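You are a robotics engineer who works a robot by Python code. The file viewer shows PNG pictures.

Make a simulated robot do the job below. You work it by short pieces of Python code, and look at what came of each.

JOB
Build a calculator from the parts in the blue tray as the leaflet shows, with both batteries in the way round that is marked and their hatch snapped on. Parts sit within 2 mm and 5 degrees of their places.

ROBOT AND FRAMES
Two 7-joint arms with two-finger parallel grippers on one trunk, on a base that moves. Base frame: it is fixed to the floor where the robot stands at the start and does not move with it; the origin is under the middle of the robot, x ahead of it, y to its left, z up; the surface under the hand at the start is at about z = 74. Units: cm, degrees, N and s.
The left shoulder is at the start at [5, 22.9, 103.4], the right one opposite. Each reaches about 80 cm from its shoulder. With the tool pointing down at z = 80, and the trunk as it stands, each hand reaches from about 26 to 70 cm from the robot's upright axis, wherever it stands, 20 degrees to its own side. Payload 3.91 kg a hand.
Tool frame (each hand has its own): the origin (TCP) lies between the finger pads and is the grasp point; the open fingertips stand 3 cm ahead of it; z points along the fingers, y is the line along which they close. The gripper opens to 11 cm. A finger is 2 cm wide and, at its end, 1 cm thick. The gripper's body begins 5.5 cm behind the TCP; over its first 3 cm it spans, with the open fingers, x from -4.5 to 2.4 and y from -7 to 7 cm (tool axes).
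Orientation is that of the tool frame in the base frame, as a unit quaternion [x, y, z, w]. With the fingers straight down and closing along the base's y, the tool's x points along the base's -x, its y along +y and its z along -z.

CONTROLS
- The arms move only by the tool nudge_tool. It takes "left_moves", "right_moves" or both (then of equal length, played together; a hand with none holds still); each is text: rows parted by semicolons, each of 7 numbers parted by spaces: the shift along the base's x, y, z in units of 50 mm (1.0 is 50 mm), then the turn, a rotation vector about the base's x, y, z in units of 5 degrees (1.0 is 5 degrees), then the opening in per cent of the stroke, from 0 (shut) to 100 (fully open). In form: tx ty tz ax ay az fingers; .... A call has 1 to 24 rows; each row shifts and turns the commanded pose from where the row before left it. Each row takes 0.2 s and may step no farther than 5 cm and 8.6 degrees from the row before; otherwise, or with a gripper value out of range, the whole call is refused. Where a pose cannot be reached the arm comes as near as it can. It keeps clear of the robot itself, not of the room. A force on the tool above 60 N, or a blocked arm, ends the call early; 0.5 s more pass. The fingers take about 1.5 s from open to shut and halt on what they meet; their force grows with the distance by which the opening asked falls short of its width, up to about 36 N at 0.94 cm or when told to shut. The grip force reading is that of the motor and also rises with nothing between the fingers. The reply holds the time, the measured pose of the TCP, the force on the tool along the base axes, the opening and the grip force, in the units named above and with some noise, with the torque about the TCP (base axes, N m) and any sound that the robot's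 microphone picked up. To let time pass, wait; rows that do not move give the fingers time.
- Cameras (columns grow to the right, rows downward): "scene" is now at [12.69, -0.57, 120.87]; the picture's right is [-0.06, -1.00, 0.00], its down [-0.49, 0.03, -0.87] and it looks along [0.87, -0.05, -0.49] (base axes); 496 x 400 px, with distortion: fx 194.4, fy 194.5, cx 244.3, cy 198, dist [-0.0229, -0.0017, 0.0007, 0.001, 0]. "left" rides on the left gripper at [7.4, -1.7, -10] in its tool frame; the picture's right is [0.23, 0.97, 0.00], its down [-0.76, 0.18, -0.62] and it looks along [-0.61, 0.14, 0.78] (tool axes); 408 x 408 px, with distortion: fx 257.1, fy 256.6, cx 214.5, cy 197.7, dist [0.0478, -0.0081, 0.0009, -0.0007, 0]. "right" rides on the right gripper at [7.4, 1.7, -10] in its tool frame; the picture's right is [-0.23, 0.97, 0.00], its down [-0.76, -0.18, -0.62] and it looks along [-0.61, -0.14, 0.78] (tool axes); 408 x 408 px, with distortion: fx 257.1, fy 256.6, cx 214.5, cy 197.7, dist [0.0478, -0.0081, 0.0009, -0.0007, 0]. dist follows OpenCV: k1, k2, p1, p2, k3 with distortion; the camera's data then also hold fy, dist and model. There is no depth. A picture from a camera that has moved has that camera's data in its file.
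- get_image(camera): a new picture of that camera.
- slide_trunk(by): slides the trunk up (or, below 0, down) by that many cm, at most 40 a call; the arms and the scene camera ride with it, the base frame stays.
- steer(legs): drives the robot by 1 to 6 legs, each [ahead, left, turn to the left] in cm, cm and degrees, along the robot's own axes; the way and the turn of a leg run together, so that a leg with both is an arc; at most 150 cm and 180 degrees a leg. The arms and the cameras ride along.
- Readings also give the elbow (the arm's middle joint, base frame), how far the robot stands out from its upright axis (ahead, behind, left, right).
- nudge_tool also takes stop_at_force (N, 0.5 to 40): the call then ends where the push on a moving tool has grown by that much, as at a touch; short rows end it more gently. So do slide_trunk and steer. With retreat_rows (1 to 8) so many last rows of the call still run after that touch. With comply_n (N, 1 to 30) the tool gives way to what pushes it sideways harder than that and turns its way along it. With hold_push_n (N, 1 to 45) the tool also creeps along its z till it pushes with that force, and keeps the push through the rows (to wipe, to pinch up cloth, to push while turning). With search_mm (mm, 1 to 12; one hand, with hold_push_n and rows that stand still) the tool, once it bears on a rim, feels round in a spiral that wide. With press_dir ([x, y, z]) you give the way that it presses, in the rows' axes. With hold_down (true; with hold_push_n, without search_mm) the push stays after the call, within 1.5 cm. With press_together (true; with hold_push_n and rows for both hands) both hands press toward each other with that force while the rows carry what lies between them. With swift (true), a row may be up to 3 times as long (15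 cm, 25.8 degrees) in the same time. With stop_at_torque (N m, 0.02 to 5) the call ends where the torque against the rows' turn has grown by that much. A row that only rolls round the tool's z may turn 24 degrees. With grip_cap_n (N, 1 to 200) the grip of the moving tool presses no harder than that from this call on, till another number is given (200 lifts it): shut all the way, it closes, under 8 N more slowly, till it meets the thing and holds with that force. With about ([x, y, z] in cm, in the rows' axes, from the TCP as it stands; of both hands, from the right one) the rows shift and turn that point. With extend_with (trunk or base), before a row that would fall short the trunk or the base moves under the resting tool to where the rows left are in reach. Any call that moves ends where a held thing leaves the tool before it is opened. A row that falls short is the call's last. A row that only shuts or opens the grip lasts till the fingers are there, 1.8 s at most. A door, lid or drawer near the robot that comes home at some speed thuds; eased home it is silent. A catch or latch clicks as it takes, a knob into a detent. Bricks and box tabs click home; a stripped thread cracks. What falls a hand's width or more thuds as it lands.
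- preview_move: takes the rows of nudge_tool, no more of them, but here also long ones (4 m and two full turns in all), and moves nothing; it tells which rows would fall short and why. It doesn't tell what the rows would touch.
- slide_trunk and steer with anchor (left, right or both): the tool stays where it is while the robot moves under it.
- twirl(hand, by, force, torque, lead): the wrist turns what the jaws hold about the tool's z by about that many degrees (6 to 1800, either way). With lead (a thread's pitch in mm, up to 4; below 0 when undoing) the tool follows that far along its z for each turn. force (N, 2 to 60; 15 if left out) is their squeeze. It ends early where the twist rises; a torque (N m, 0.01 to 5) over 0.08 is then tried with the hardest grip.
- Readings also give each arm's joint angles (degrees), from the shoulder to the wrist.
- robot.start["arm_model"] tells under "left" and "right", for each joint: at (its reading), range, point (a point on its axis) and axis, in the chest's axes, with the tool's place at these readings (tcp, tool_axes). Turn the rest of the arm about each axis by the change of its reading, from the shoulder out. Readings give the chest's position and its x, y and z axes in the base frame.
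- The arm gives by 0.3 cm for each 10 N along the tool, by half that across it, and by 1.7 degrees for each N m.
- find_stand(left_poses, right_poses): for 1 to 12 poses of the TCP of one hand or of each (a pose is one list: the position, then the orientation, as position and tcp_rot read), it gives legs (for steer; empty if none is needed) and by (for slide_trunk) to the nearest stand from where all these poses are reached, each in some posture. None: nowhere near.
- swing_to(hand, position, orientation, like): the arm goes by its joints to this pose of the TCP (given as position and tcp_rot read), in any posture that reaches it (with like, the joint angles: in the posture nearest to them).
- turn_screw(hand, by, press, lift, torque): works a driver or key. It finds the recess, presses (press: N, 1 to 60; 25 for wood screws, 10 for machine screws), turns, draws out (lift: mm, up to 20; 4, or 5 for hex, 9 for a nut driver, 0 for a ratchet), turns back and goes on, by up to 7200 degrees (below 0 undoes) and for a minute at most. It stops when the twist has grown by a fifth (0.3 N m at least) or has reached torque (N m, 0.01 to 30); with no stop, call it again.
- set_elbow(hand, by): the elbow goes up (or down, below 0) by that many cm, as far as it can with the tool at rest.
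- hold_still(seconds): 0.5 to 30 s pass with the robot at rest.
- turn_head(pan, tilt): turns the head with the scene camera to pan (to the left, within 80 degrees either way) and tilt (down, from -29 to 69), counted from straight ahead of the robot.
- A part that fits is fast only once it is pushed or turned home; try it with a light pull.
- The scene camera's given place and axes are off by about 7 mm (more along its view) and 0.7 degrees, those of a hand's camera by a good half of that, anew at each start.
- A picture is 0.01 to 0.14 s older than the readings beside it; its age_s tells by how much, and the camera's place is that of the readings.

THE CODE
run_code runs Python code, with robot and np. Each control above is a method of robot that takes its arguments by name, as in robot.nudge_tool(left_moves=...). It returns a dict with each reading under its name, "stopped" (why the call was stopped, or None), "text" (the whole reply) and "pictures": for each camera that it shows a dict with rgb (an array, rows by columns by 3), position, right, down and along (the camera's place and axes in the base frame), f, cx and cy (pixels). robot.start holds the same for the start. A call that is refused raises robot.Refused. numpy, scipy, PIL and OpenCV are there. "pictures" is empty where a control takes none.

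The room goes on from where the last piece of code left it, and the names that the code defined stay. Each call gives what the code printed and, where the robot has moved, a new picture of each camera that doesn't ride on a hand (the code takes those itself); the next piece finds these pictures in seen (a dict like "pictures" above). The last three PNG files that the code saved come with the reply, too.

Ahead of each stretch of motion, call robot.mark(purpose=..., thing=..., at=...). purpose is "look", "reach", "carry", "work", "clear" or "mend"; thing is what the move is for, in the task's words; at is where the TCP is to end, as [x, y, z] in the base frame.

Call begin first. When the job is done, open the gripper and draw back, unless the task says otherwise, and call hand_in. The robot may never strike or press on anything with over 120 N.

Request:
begin()

```text
The code runs in /workdir/runs/start0.
clock: 0.0
left_position: [52.95, 19.71, 101.19]
left_tcp_rot: [0.0, 1.0, 0.001, 0.0]
left_force: [0.3, 0.6, 1.0]
left_torque: [0.02, 0.0, 0.02]
left_grip_width: 10.98
left_gripper_force: 0.1
left_joint angles: [97.1, 31.2, -69.2, 74.9, 89.7, -115.2, 44.8]
left_elbow: [32.27, 37.28, 107.57]
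right_position: [31.3, -47.49, 92.22]
right_tcp_rot: [0.0, 1.0, -0.001, 0.001]
right_force: [0.1, -0.5, -0.8]
right_torque: [0.0, -0.01, -0.02]
right_grip_width: 11.01
right_gripper_force: 0.0
right_joint angles: [30.1, 109.9, -28.4, 113.3, 107.0, -86.2, 13.1]
right_elbow: [1.7, -52.56, 112.7]
trunk travel left (down, up): [-25.4, 24.9]
robot x, y, heading: [-0.05, 0.12, -0.1]
stands out: [57.7, 29.5, 44.6, 58.7]
chest position: [-0.02, -0.13, 103.48]
chest axes: [[1.0, 0.0, 0.0], [0.0, 1.0, 0.0], [0.0, 0.0, 1.0]]
head pan, tilt: [-3.4, 29.4]
at 0 s; pictures: scene
```

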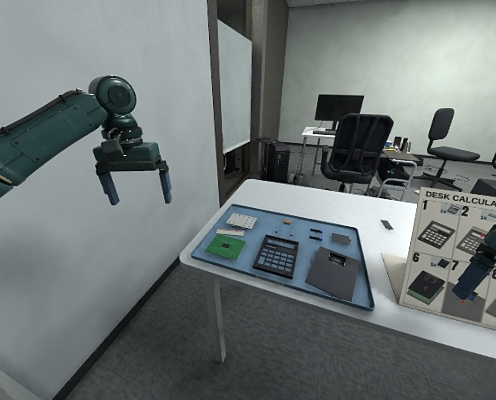

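```python
from PIL import Image
import cv2, json
print({k:(v if k not in('pictures','arm_model','text') else '...') for k,v in robot.start.items()})
def save(p,name,s=3):
    im=Image.fromarray(p['rgb']); im=im.resize((im.width*s,im.height*s),Image.LANCZOS); im.save(name)
P={}
for c in ['scene','left','right']:
    r=robot.get_image(camera=c); p=r['pictures'][c]; P[c]=p
    print(c,{k:v for k,v in p.items() if k!='rgb'})
    save(p,c+'.png',3 if c=='scene' else 2)
print(robot.start['arm_model'])
```

```text
{'stopped': None, 'text': '...', 'clock': 0.0, 'left_position': [52.95, 19.71, 101.19], 'left_tcp_rot': [0.0, 1.0, 0.001, 0.0], 'left_force': [0.3, 0.6, 1.0], 'left_torque': [0.02, 0.0, 0.02], 'left_grip_width': 10.98, 'left_gripper_force': 0.1, 'left_joint angles': [97.1, 31.2, -69.2, 74.9, 89.7, -115.2, 44.8], 'left_elbow': [32.27, 37.28, 107.57], 'right_position': [31.3, -47.49, 92.22], 'right_tcp_rot': [0.0, 1.0, -0.001, 0.001], 'right_force': [0.1, -0.5, -0.8], 'right_torque': [0.0, -0.01, -0.02], 'right_grip_width': 11.01, 'right_gripper_force': 0.0, 'right_joint angles': [30.1, 109.9, -28.4, 113.3, 107.0, -86.2, 13.1], 'right_elbow': [1.7, -52.56, 112.7], 'trunk travel left (down, up)': [-25.4, 24.9], 'robot x, y, heading': [-0.05, 0.12, -0.1], 'stands out': [57.7, 29.5, 44.6, 58.7], 'chest position': [-0.02, -0.13, 103.48], 'chest axes': [[1.0, 0.0, 0.0], [0.0, 1.0, 0.0], [0.0, 0.0, 1.0]], 'head pan, tilt': [-3.4, 29.4], 'pictures': '...', 'arm_model': '...'}
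scene {'position': array([ 12.69,  -0.57, 120.87]), 'right': array([-0.0589, -0.9983,  0.    ]), 'down': array([-0.4901,  0.0289, -0.8712]), 'along': array([ 0.8697, -0.0513, -0.491 ]), 'f': 194.4, 'cx': 244.3, 'cy': 198.0, 'fy': 194.5, 'dist': array([-0.0229, -0.0017,  0.0007,  0.001 ,  0.    ]), 'model': 'radial', 'age_s': 0.105}
left {'position': array([ 45.57,  17.84, 111.32]), 'right': array([-2.282e-01,  9.736e-01, -4.000e-04]), 'down': array([0.7622, 0.1789, 0.6221]), 'along': array([ 0.6058,  0.1417, -0.783 ]), 'f': 257.1, 'cx': 214.5, 'cy': 197.7, 'fy': 256.6, 'dist': array([ 0.0478, -0.0081,  0.0009, -0.0007,  0.    ]), 'model': 'radial', 'age_s': 0.116}
right {'position': array([ 23.93, -45.7 , 102.26]), 'right': array([2.31e-01, 9.73e-01, 4.00e-04]), 'down': array([ 0.7601, -0.1808,  0.6242]), 'along': array([ 0.6074, -0.1438, -0.7813]), 'f': 257.1, 'cx': 214.5, 'cy': 197.7, 'fy': 256.6, 'dist': array([ 0.0478, -0.0081,  0.0009, -0.0007,  0.    ]), 'model': 'radial', 'age_s': 0.112}
{'left': {'at': [97.11, 31.24, -69.23, 74.93, 89.69, -115.17, 44.75], 'range': [[-66.0, 170.0], [-23.0, 147.0], [-147.0, 147.0], [2.0, 144.0], [-164.0, 164.0], [-115.0, 115.0], [-172.0, 172.0]], 'point': [[5.0, 16.46, 0.0], [5.0, 22.9, 0.0], [12.89, 27.72, 0.98], [32.18, 37.38, 4.1], [39.76, 32.68, 8.18], [52.87, 19.68, 16.85], [52.87, 19.68, 11.35]], 'axis': [[0.0, -1.0, 0.0], [-0.1237, 0.0, 0.9923], [-0.8485, -0.5186, -0.1058], [0.2982, -0.3032, -0.9051], [-0.6428, 0.6372, -0.4252], [-0.704, -0.7102, 0.0], [0.0, 0.0, 1.0]], 'slides': [False, False, False, False, False, False, False], 'tcp': [52.87, 19.68, -2.15], 'tool_axes': [[-1.0, 0.0, 0.0], [0.0, 1.0, 0.0], [0.0, 0.0, -1.0]]}, 'right': {'at': [30.14, 109.88, -28.37, 113.33, 107.02, -86.16, 13.12], 'range': [[-66.0, 170.0], [-23.0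, 147.0], [-147.0, 147.0], [2.0, 144.0], [-164.0, 164.0], [-115.0, 115.0], [-172.0, 172.0]], 'point': [[5.0, -16.46, 0.0], [5.0, -22.9, 0.0], [3.41, -31.65, 2.73], [1.68, -52.38, 9.23], [11.48, -52.08, 9.18], [31.31, -47.51, 7.84], [31.32, -47.51, 2.34]], 'axis': [[0.0, -1.0, 0.0], [-0.8648, 0.0, -0.5021], [-0.1708, -0.9404, 0.2941], [-0.0046, 0.2992, 0.9542], [0.9724, 0.2241, -0.0656], [0.2246, -0.9745, -0.0001], [0.0014, 0.0004, -1.0]], 'slides': [False, False, False, False, False, False, False], 'tcp': [31.34, -47.5, -11.16], 'tool_axes': [[-1.0, 0.0025, -0.0014], [0.0025, 1.0, 0.0004], [0.0014, 0.0004, -1.0]]}}
at 0 s; pictures: scene.png, left.png, right.png
```

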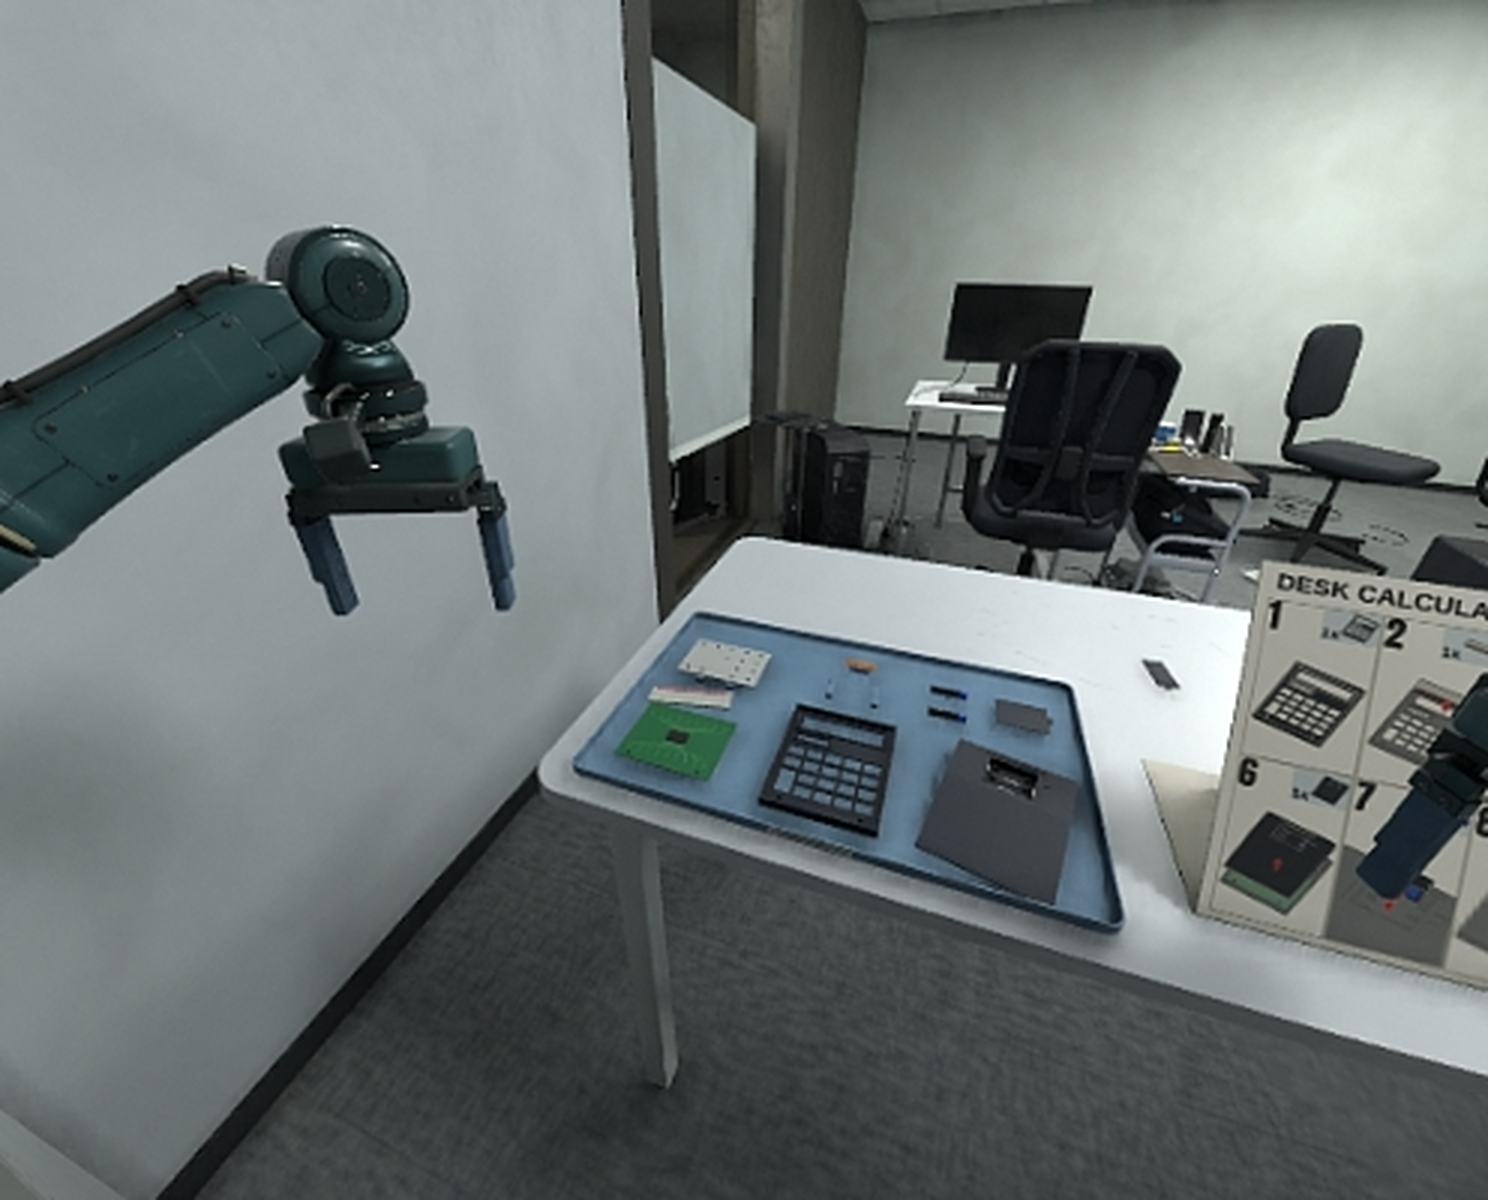

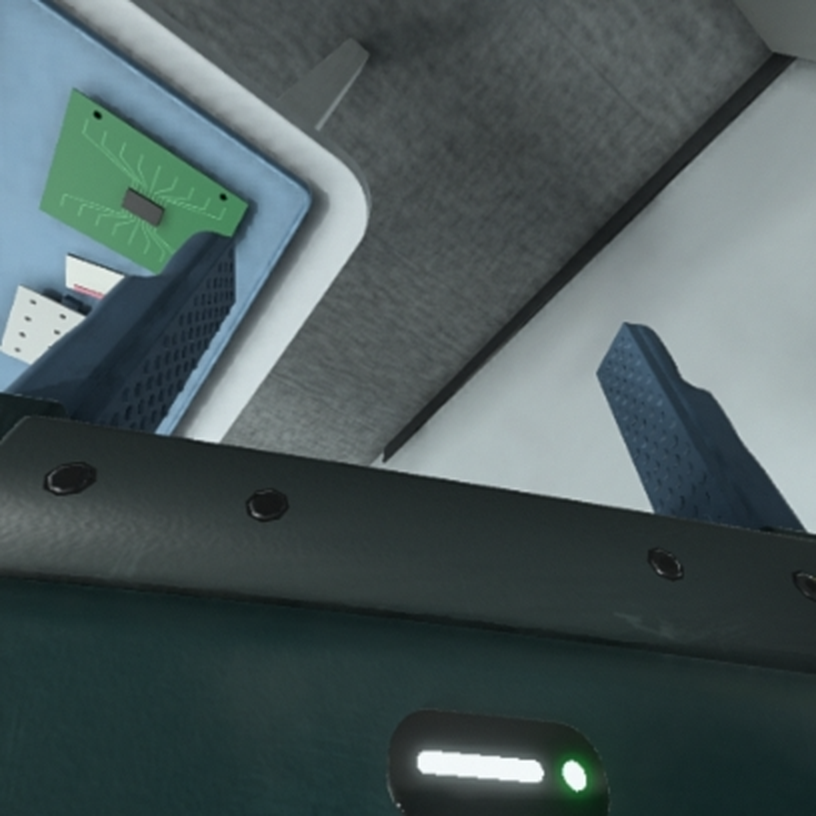

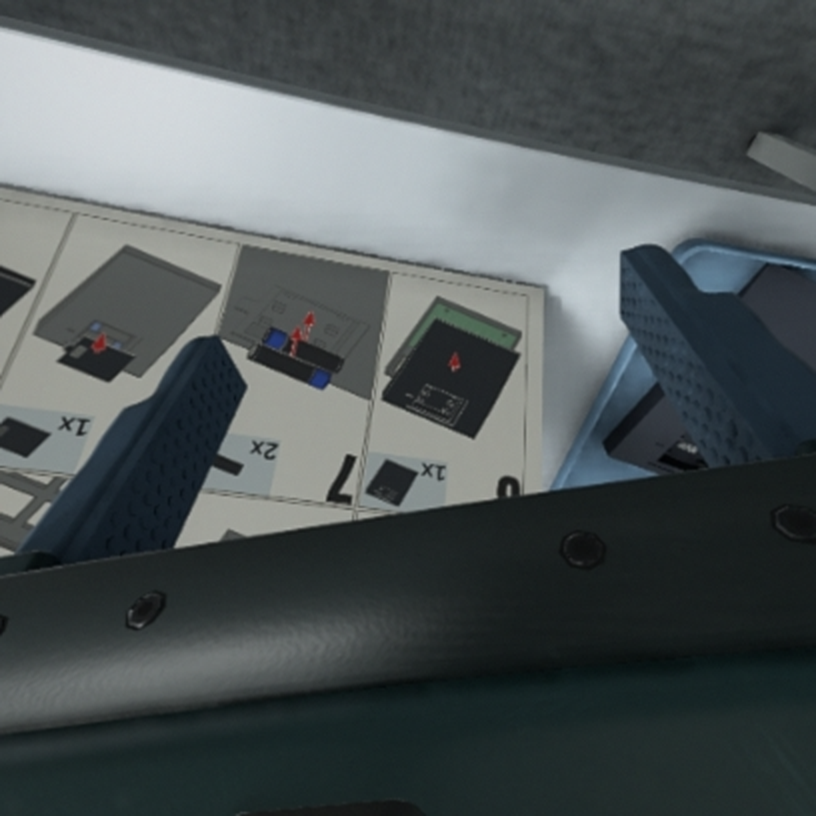

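```python
from scipy.spatial.transform import Rotation as Rot
np.set_printoptions(precision=2,suppress=True,linewidth=160)
def KD(p): return np.array([[p['f'],0,p['cx']],[0,p['fy'],p['cy']],[0,0,1.]]), np.array(p['dist'],float)
def camR(p):
    M=np.array([p['right'],p['down'],p['along']],float); u,s,vt=np.linalg.svd(M); return u@vt
def ray(p,uv):
    K,D=KD(p); uv=np.array(uv,float).reshape(-1,1,2)
    n=cv2.undistortPoints(uv,K,D).reshape(-1,2)
    d=np.c_[n,np.ones(len(n))]@camR(p)
    return d/np.linalg.norm(d,axis=1)[:,None]
def onz(p,uv,z):
    d=ray(p,uv); o=np.array(p['position']); t=(z-o[2])/d[:,2]; return o+d*t[:,None]
def proj(p,X):
    X=np.array(X,float).reshape(-1,3); c=(X-p['position'])@camR(p).T
    x=c[:,0]/c[:,2]; y=c[:,1]/c[:,2]; k1,k2,p1,p2,k3=p['dist']; r2=x*x+y*y
    g=1+k1*r2+k2*r2*r2
    xd=x*g+2*p1*x*y+p2*(r2+2*x*x); yd=y*g+p1*(r2+2*y*y)+2*p2*x*y
    o=np.c_[p['f']*xd+p['cx'],p['fy']*yd+p['cy']]
    o[(c[:,2]<=0)|(r2>4)]=-1e4
    return o
def plane_view(p,O,U,V,w,h,s):
    # pixel (i,j) -> O + U*j/s + V*i/s
    jj,ii=np.meshgrid(np.arange(int(w*s)),np.arange(int(h*s)))
    X=np.array(O)+np.array(U)*(jj[...,None]/s)+np.array(V)*(ii[...,None]/s)
    uv=proj(p,X.reshape(-1,3)).reshape(ii.shape+(2,)).astype(np.float32)
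    return cv2.remap(p['rgb'],uv[...,0],uv[...,1],cv2.INTER_CUBIC)
def crop(p,box,name,s=6,gamma=1.0,rot=False):
    a=p['rgb'][box[1]:box[3],box[0]:box[2]]
    a=(255*(a/255.)**gamma).astype(np.uint8)
    im=Image.fromarray(a).resize((a.shape[1]*s,a.shape[0]*s),Image.BICUBIC)
    if rot: im=im.rotate(180)
    im.save(name)
p=P['scene']
print(onz(p,np.array([[572,770],[697,612],[1072,686],[1125,930]])/3,75))
print(onz(p,np.array([[540,780],[745,538],[1488,1070],[1198,912],[1488,990],[1143,760]])/3,74))
robot.mark(purpose='look',thing='leaflet',at=[31.3,-47.5,92.2])
r=robot.turn_head(pan=-50,tilt=35); print(r['text'])
p=robot.get_image(camera='scene')['pictures']['scene']; S1=p; save(p,'scene.png',3)
```

```text
[[ 57.52  13.66  75.  ]
 [ 88.71   0.41  75.  ]
 [ 67.92 -46.58  75.  ]
 [ 37.55 -33.41  75.  ]]
[[ 57.27  17.09  74.  ]
 [118.04  -9.18  74.  ]
 [ 26.11 -53.41  74.  ]
 [ 39.07 -41.3   74.  ]
 [ 30.91 -59.4   74.  ]
 [ 56.1  -48.17  74.  ]]
clock: 1.5
left_position: [52.95, 19.71, 101.19]
left_tcp_rot: [0.0, 1.0, 0.001, 0.0]
left_force: [-0.1, -0.1, 0.1]
left_torque: [0.03, -0.01, 0.0]
left_grip_width: 10.98
left_gripper_force: 0.1
left_joint angles: [97.1, 31.2, -69.2, 74.9, 89.7, -115.2, 44.8]
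left_elbow: [32.27, 37.28, 107.57]
right_position: [31.3, -47.49, 92.22]
right_tcp_rot: [0.0, 1.0, -0.001, 0.001]
right_force: [-0.3, 0.1, 0.8]
right_torque: [-0.02, 0.01, 0.0]
right_grip_width: 11.01
right_gripper_force: 0.1
right_joint angles: [30.1, 109.9, -28.4, 113.3, 107.0, -86.2, 13.1]
right_elbow: [1.7, -52.56, 112.7]
trunk travel left (down, up): [-25.4, 24.9]
robot x, y, heading: [-0.05, 0.12, -0.1]
stands out: [57.7, 29.5, 44.6, 58.7]
chest position: [-0.02, -0.13, 103.48]
chest axes: [[1.0, 0.0, 0.0], [0.0, 1.0, 0.0], [0.0, 0.0, 1.0]]
head pan, tilt: [-49.9, 35.0]
at 2 s; pictures: scene, scene.png
```

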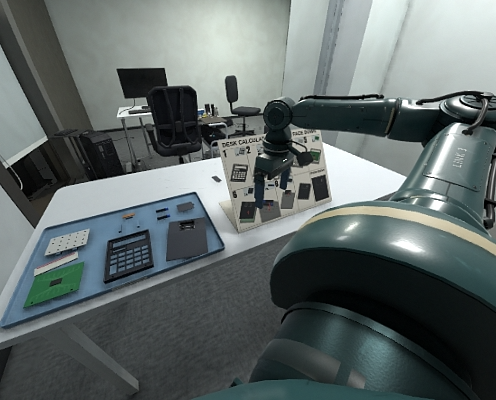

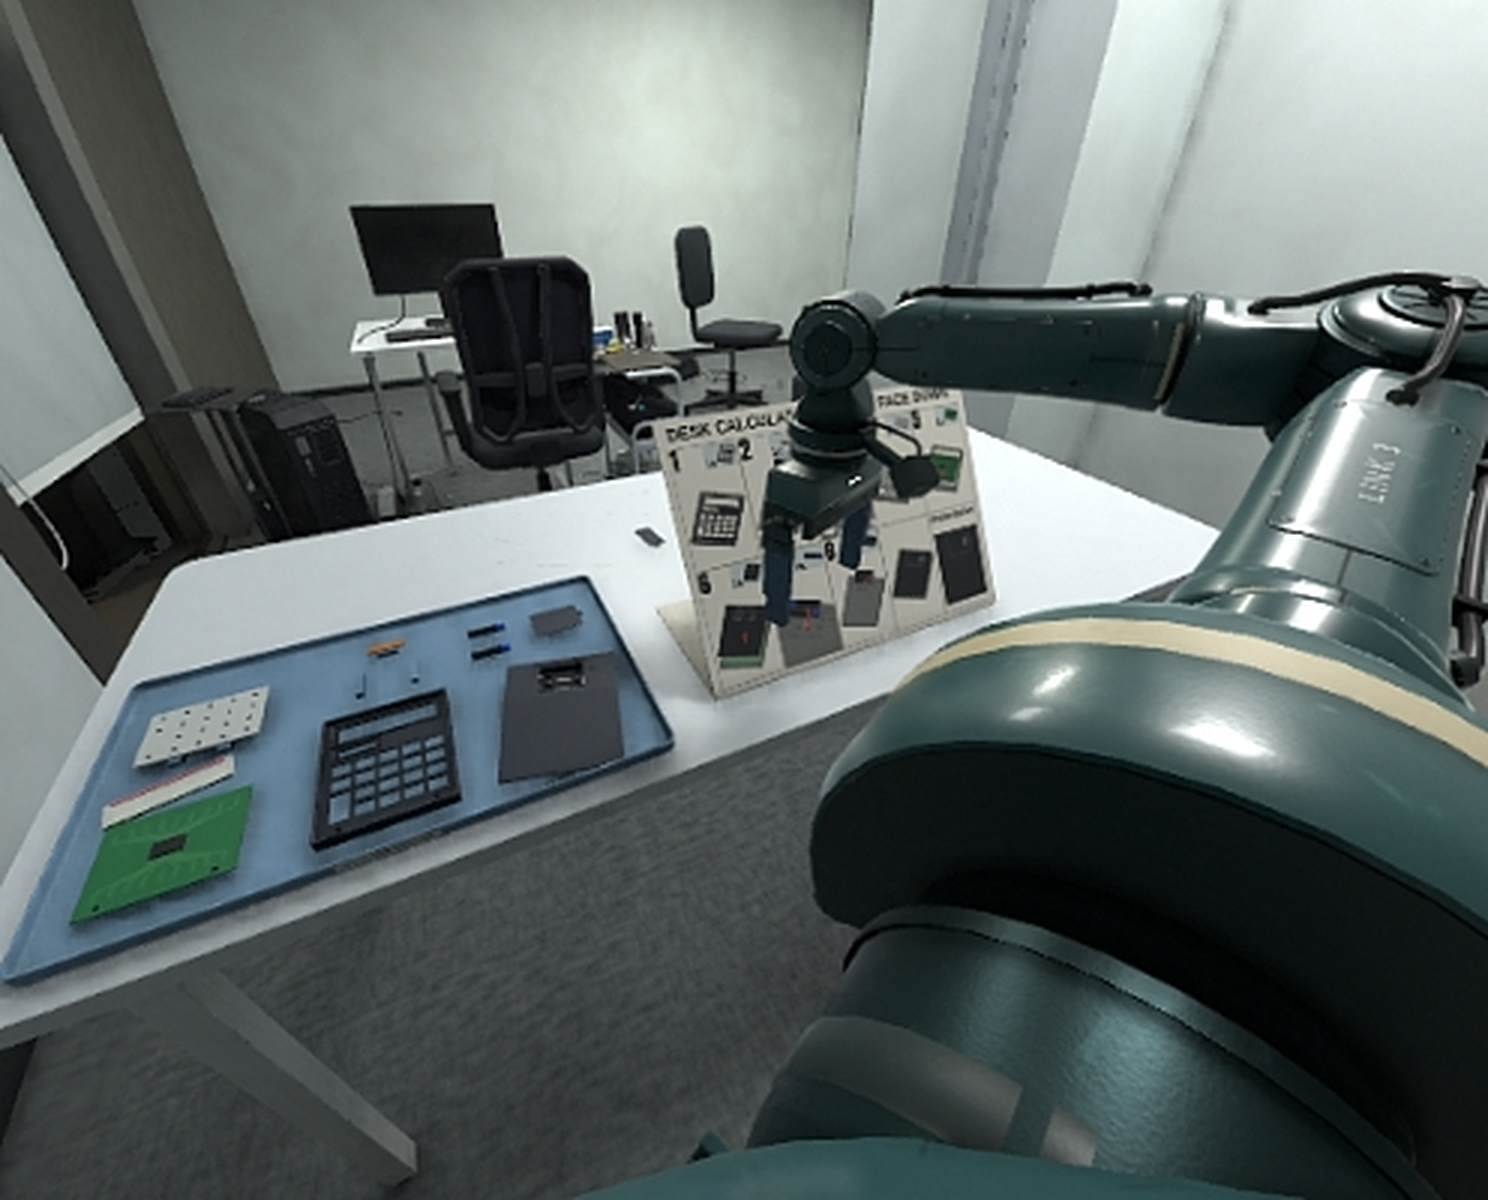

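```python
def grab(c,n=6):
    ps=[robot.get_image(camera=c)['pictures'][c] for i in range(n)]
    p=dict(ps[-1]); p['rgb']=np.mean([q['rgb'] for q in ps],0).round().astype(np.uint8)
    for k in('position','right','down','along'): p[k]=np.mean([q[k] for q in ps],0)
    return p
def tri(obs):
    A=np.zeros((3,3));b=np.zeros(3);L=[]
    for p,uv in obs:
        d=ray(p,uv)[0];o=np.array(p['position']);M=np.eye(3)-np.outer(d,d);A+=M;b+=M@o;L.append((M,o))
    X=np.linalg.solve(A,b); return X,[round(float(np.linalg.norm(M@(X-o))),3) for M,o in L]
S1=grab('scene'); R0=grab('right'); L0=grab('left')
bl,br=onz(S1,np.array([[717,698],[997,602]])/3,74); print(bl,br,np.linalg.norm(br-bl))
u=(br-bl)/np.linalg.norm(br-bl)
d=ray(S1,np.array([655,420])/3)[0];o=S1['position']; t=((bl-o)@u)/(d@u); tl=o+t*d; print(tl,np.linalg.norm(tl-bl))
v=(bl-tl)/np.linalg.norm(tl-bl); print(u,v,np.cross(u,v))
LF=(tl,u,v)
Image.fromarray(plane_view(R0,tl-u*2-v*2,u,v,46,32,30)).save('a.png')
th=np.radians(-23.2); F=np.array([np.cos(th),np.sin(th),0]); Lf=np.array([-np.sin(th),np.cos(th),0]); Z=np.array([0,0,1.])
Image.fromarray(plane_view(S1,F*85+Lf*40+Z*74.8,-Lf,-F,60,42,22)).save('b.png')
print(robot.get_image(camera='scene')['clock'] if 'clock' in robot.get_image(camera='scene') else '')
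```

```text
[ 39.87 -41.19  74.  ] [ 22.79 -79.09  74.  ] 41.576031739921675
[ 52.93 -47.07 100.51] 30.129283852600086
[-0.41 -0.91  0.  ] [-0.43  0.2  -0.88] [ 0.8  -0.36 -0.48]
at 2 s; pictures: a.png, b.png
```

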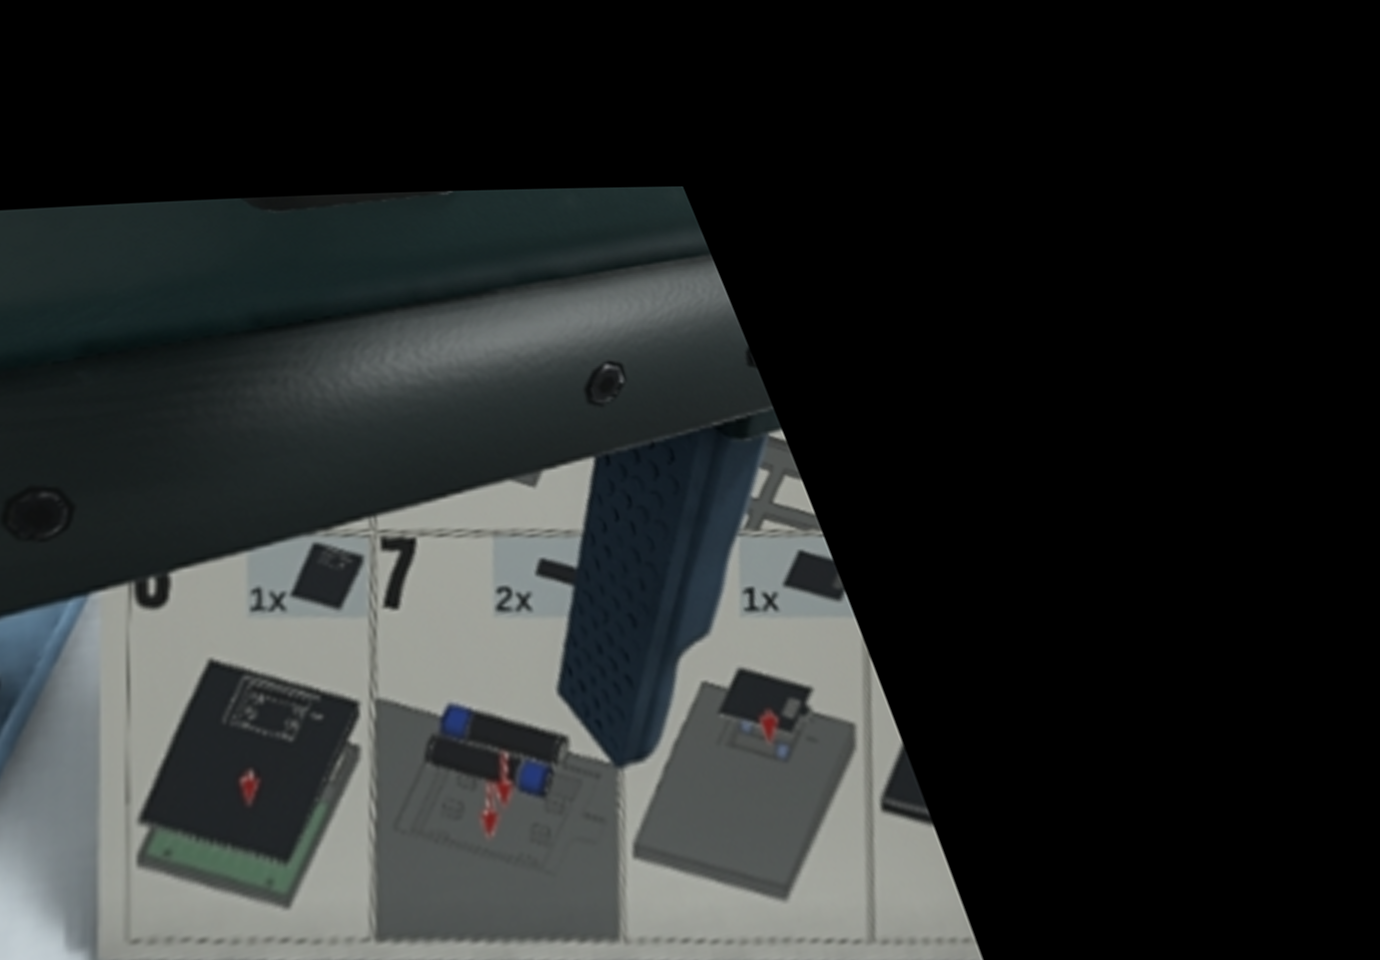

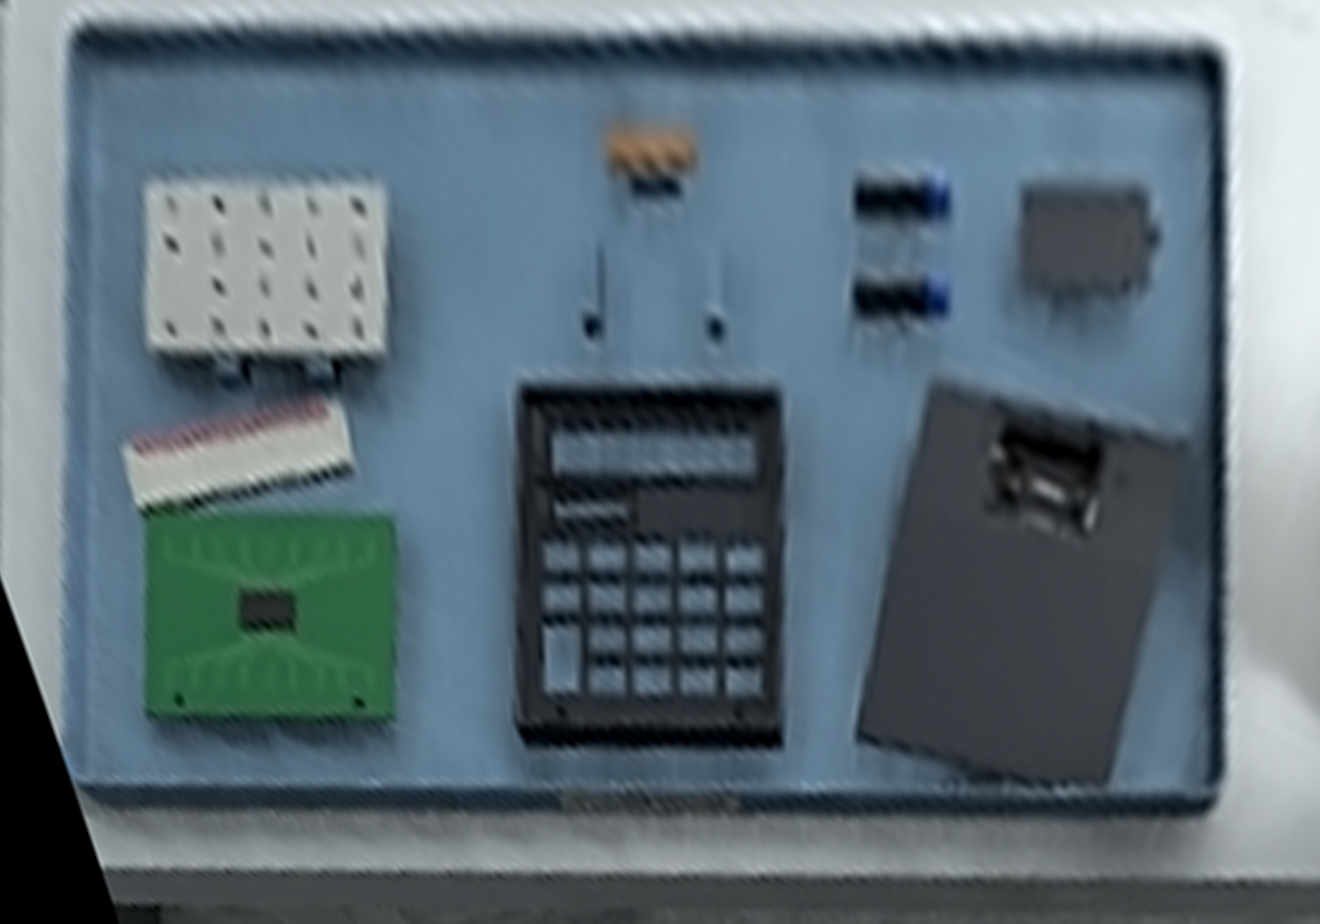

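```python
def state(): return robot.get_image(camera='scene')
r=state(); print(list(r.keys()))
CAMT={'left':(np.array([7.4,-1.7,-10.]),None),'right':(np.array([7.4,1.7,-10.]),None)}
for h in('left','right'):
    p={'left':L0,'right':R0}[h]; Rt=Rot.from_quat(robot.start[h+'_tcp_rot']).as_matrix(); t=np.array(robot.start[h+'_position'])
    CAMT[h]=(Rt.T@(p['position']-t), camR(p)@Rt); print(CAMT[h][0].round(3),np.array2string(CAMT[h][1],precision=4))
def tool_from_cam(h,c,look,right):
    a=np.array(look)-c; a/=np.linalg.norm(a); rr=right-a*(right@a); rr/=np.linalg.norm(rr); dn=np.cross(a,rr)
    Rc=np.array([rr,dn,a]); Rt=Rc.T@CAMT[h][1]
    return c-Rt@CAMT[h][0], Rot.from_matrix(Rt)
LAST=dict(robot.start)
def cur(h): return np.array(LAST[h+'_position']),Rot.from_quat(LAST[h+'_tcp_rot'])
GR={'left':100.,'right':100.}
def rows_txt(ps,Rs,gs):
    out=[]
    for i in range(1,len(ps)):
        d=(ps[i]-ps[i-1])/5; w=np.degrees((Rs[i]*Rs[i-1].inv()).as_rotvec())/5
        out.append(' '.join('%.5f'%x for x in[*d,*w])+' %.2f'%gs[i])
    return '; '.join(out)
def path(h,wps,n=None,vmax=3.5,wmax=7.5,blend=0.12,start=None):
    # wps: list of (pos,rot|None,grip|None); rounded corners, eased ends
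    p0,R0_=start or cur(h); Ps=[p0];Rs=[R0_];Gs=[GR[h]]
    for w in wps:
        Ps.append(np.array(w[0],float)); Rs.append(w[1] if len(w)>1 and w[1] is not None else Rs[-1]); Gs.append(w[2] if len(w)>2 and w[2] is not None else Gs[-1])
    seg=[max(np.linalg.norm(Ps[i+1]-Ps[i])/vmax,np.degrees((Rs[i+1]*Rs[i].inv()).magnitude())/wmax,1e-3) for i in range(len(wps))]
    T=np.r_[0,np.cumsum(seg)]
    if n is None: n=int(min(24,max(2,np.ceil(T[-1]*1.25+1))))
    x=(np.arange(n)+.5)/n; vel=np.minimum(1,np.minimum(x,1-x)/0.22+0.1); s=np.r_[0,np.cumsum(vel)]/vel.sum()*T[-1]
    def at(t):
        i=min(max(np.searchsorted(T,t)-1,0),len(seg)-1); f=np.clip((t-T[i])/seg[i],0,1)
        return Ps[i]+f*(Ps[i+1]-Ps[i]), Rot.from_rotvec((Rs[i+1]*Rs[i].inv()).as_rotvec()*f)*Rs[i], Gs[i]+f*(Gs[i+1]-Gs[i])
    ps=[];rs=[];gs=[]
    for t in s:
        b=min(blend*T[-1],0.6,t,T[-1]-t); a=at(t)
        ps.append(np.mean([at(t+k*b)[0] for k in np.linspace(-1,1,9)],0)); rs.append(a[1]); gs.append(a[2])
    return ps,rs,gs
def brief(r,hs=('left','right')):
    for h in hs:
        R_=Rot.from_quat(r[h+'_tcp_rot']).as_matrix()
        print(h,'pos',r[h+'_position'],'yaw %.2f'%np.degrees(np.arctan2(-R_[0,1],R_[1,1])),'z',R_[:,2].round(3).tolist(),'F',r[h+'_force'],'T',r[h+'_torque'],'w',r[h+'_grip_width'],'gf',r[h+'_gripper_force'])
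    known=('left_','right_','clock','trunk tr','robot x','stands','chest','head pan')
    print('t',r['clock'],'stopped',r['stopped'],[l for l in r['text'].split('\n') if not l.startswith(known)])
def upd(r):
    LAST.update(r); return r
def go(h,wps,n=None,vmax=3.5,wmax=7.5,blend=0.12,start=None,quiet=False,**kw):
    ps,rs,gs=path(h,wps,n,vmax,wmax,blend,start)
    r=upd(robot.nudge_tool(**{h+'_moves':rows_txt(ps,rs,gs)},**kw)); GR[h]=gs[-1]
    if not quiet: brief(r,[h])
    return r
def prev(h,wps,n=None,**k):
    ps,rs,gs=path(h,wps,n,**k); r=robot.preview_move(**{h+'_moves':rows_txt(ps,rs,gs)}); print(r['text']); return r
nrm=np.cross(u,v)
c=tl+u*21+v*10-nrm*26
pt,Rt=tool_from_cam('right',c,tl+u*21-v*2,-u); print(c,pt,Rt.as_matrix(), 'gap',(tl-(pt+3*Rt.as_matrix()[:,2]))@nrm)
prev('right',[(pt,Rt)])
```

```text
['stopped', 'text', 'taken', 'pictures']
[  7.38  -1.85 -10.13] [[ 0.2282  0.9736  0.0023]
 [-0.7622  0.1801 -0.6217]
 [-0.6058  0.1401  0.7832]]
[  7.35   1.77 -10.06] [[-0.231   0.973  -0.0019]
 [-0.7614 -0.182  -0.6223]
 [-0.6058 -0.1423  0.7828]]
[ 19.11 -54.87 104.07] [ 30.52 -60.05 102.94] [[-0.69  0.26  0.68]
 [ 0.06  0.95 -0.31]
 [-0.72 -0.17 -0.67]] gap 11.522337034387686
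every row is in reach
at 2 s; pictures: scene
```

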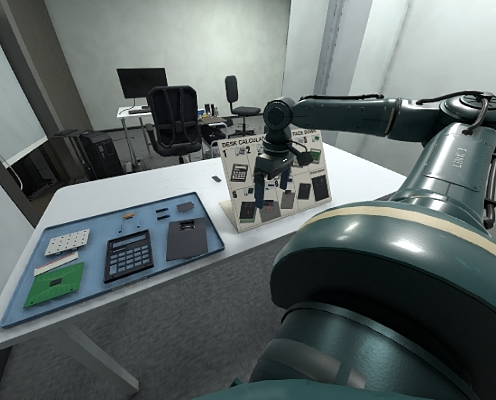

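```python
robot.mark(purpose='look',thing='leaflet',at=pt.tolist())
r=go('right',[(pt,Rt)])
R1=grab('right'); S2=grab('scene')
Image.fromarray(plane_view(R1,tl-u*2-v*2,u,v,46,33,36)).save('a.png')
Image.fromarray(plane_view(S2,tl-u*2-v*2,u,v,46,33,24)).save('b.png')
crop(R1,(0,0,408,300),'c.png',3,rot=True)
```

```text
right pos [30.47, -60.22, 102.9] yaw -15.55 z [0.675, -0.307, -0.671] F [0.7, -0.2, 0.5] T [0.01, 0.0, -0.03] w 11.01 gf 0.1
t 4.0 stopped None ["right joints allow a turn about the tool's z of: [180.0, -170.0]"]
at 4 s; pictures: scene, a.png, b.png, c.png
```

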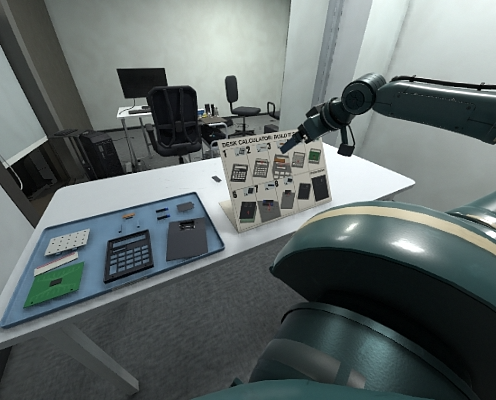

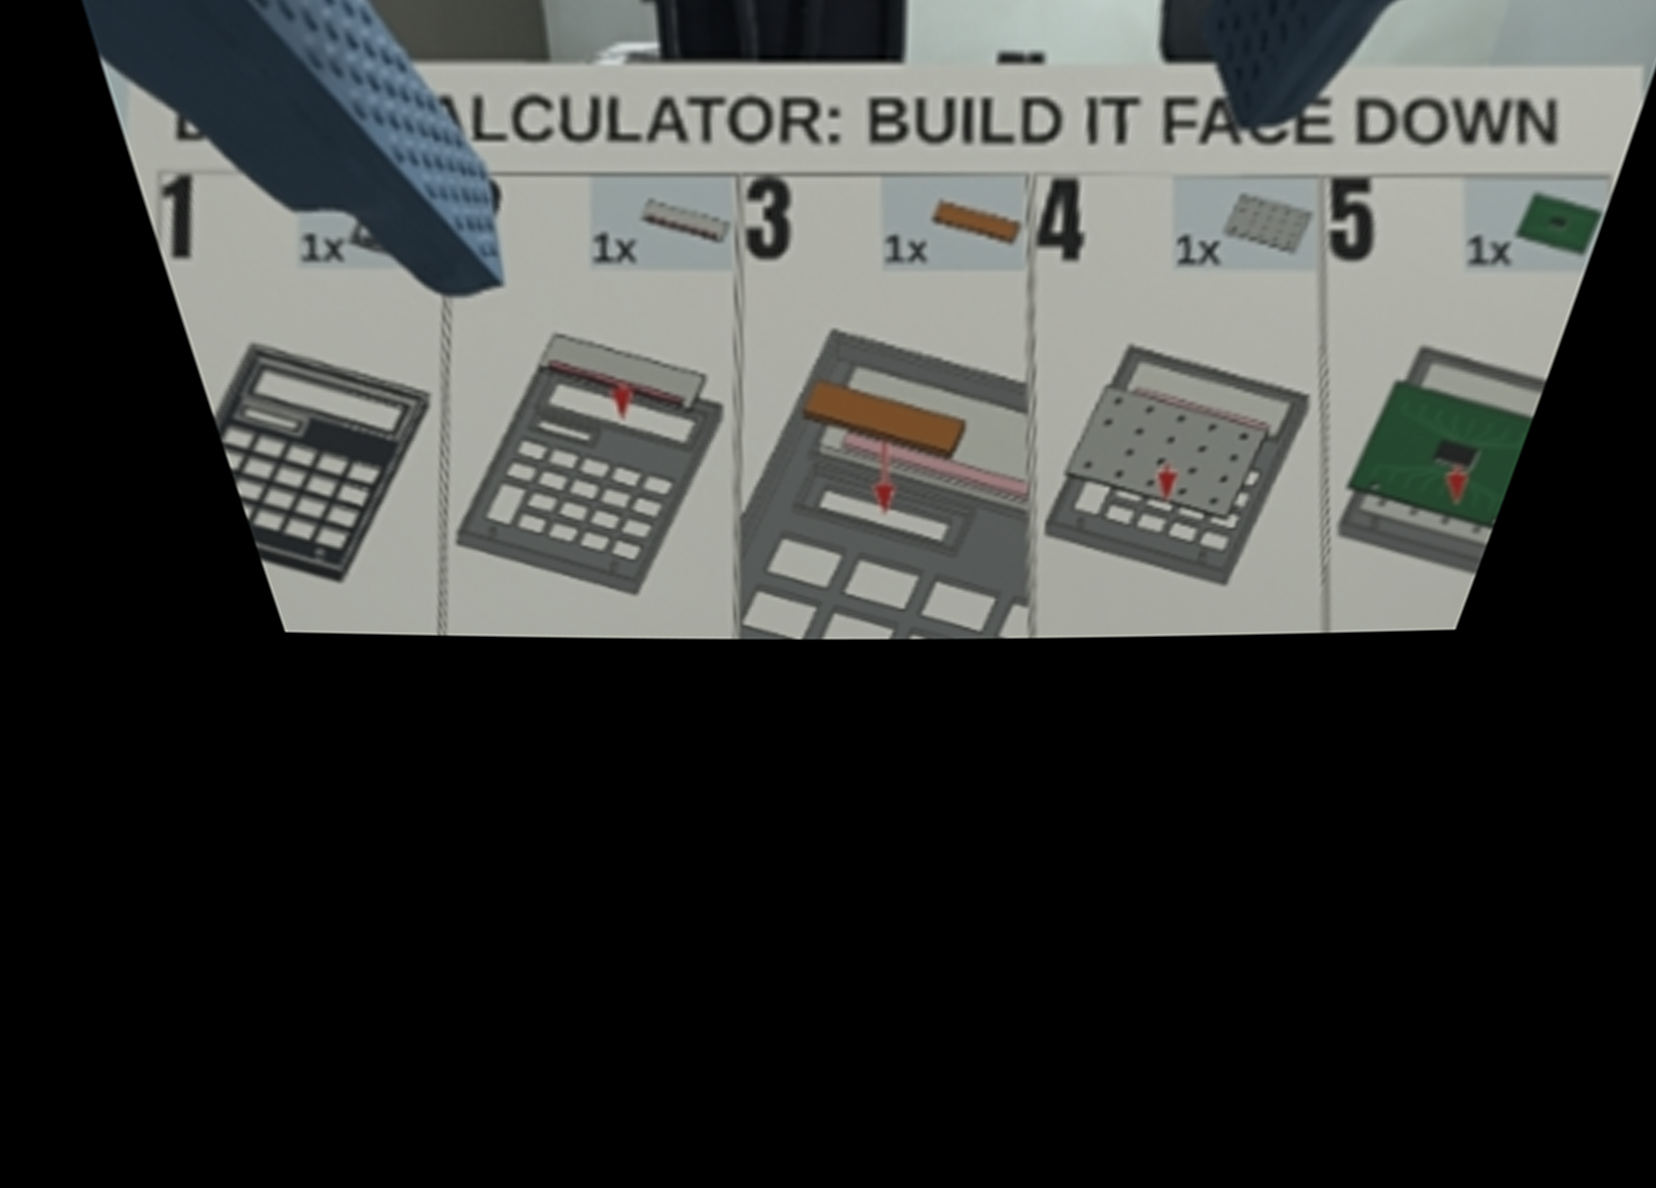

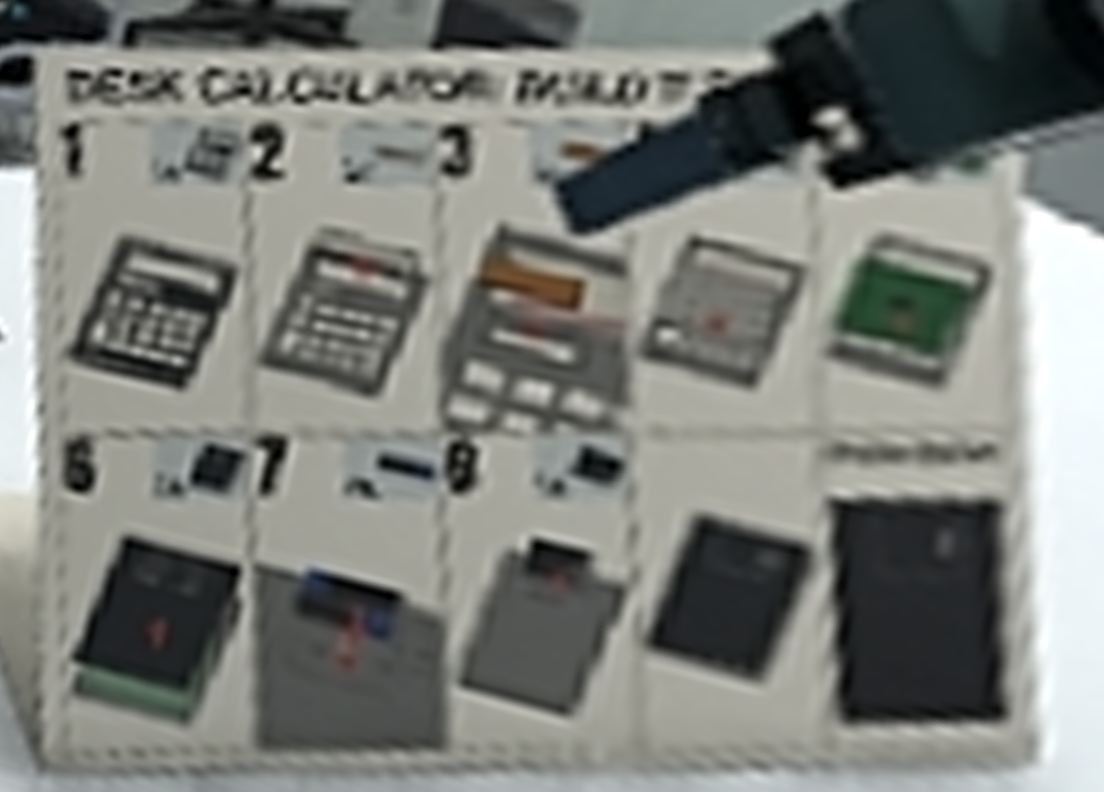

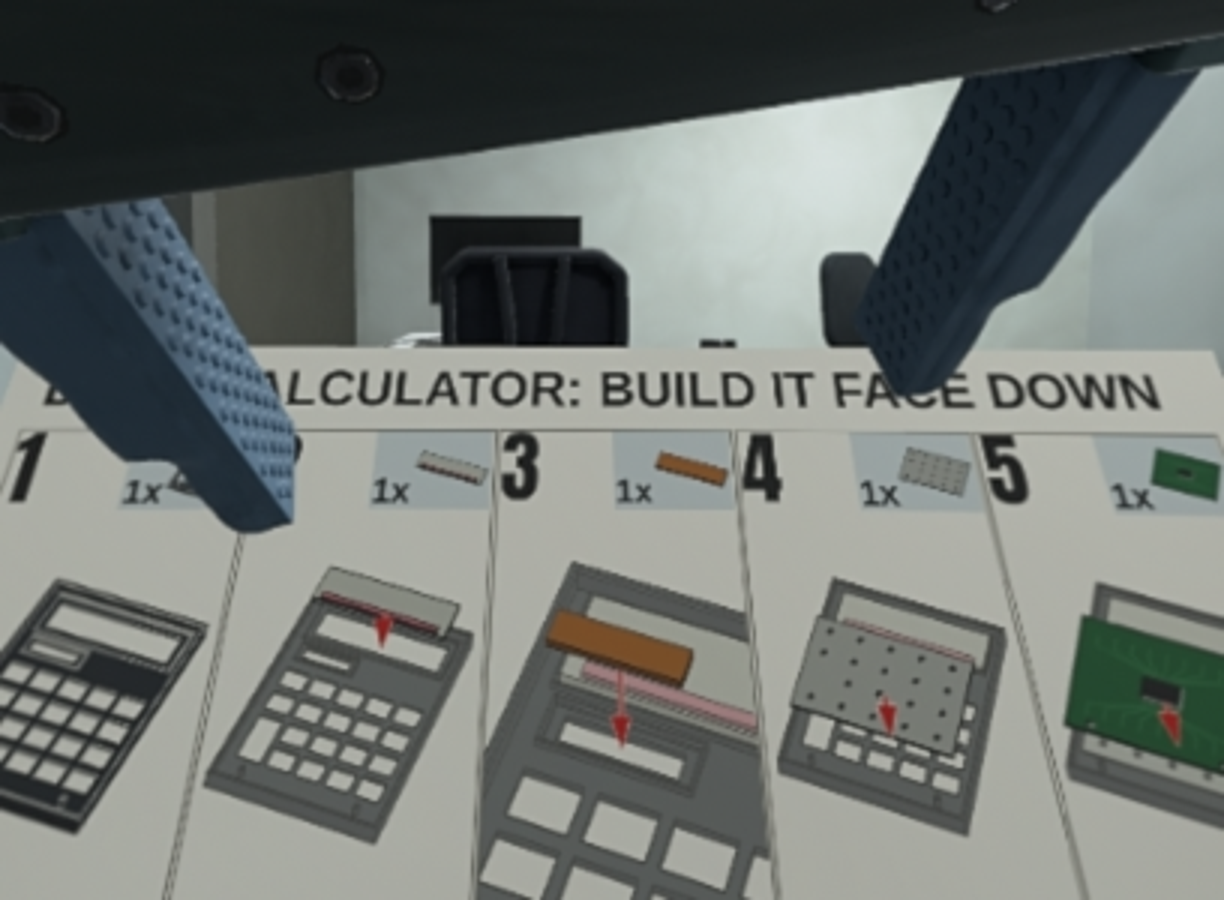

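```python
def FL(X): X=np.array(X,float).reshape(-1,3); return np.c_[X@F,X@Lf,X[:,2]]
def W(f,l,z): return F*f+Lf*l+Z*z
p=P['scene']
print('wall',FL(onz(p,np.array([[190,1198],[540,795],[680,590]])/3,0)))
print('leg',FL(onz(p,np.array([[665,1085]])/3,0)), FL(onz(S1,np.array([[410,1185]])/3,0)),FL(onz(L0,np.array([[355,45]])/2,0)))
print('edge',FL(onz(S1,np.array([[0,1030],[450,860],[880,697]])/3,74)))
crop(R1,(130,0,330,130),'a.png',7,rot=True)
crop(R0,(10,110,280,250),'b.png',6,0.7,rot=True)
```

```text
wall [[  9.9   91.74   0.  ]
 [ 95.27  88.49   0.  ]
 [209.26  99.67   0.  ]]
leg [[49.43 30.4   0.  ]] [[49.13 31.73 -0.  ]] [[49.92 29.16  0.  ]]
edge [[ 45.92  35.95  74.  ]
 [ 45.81   6.01  74.  ]
 [ 44.95 -38.2   74.  ]]
at 4 s; pictures: a.png, b.png
```

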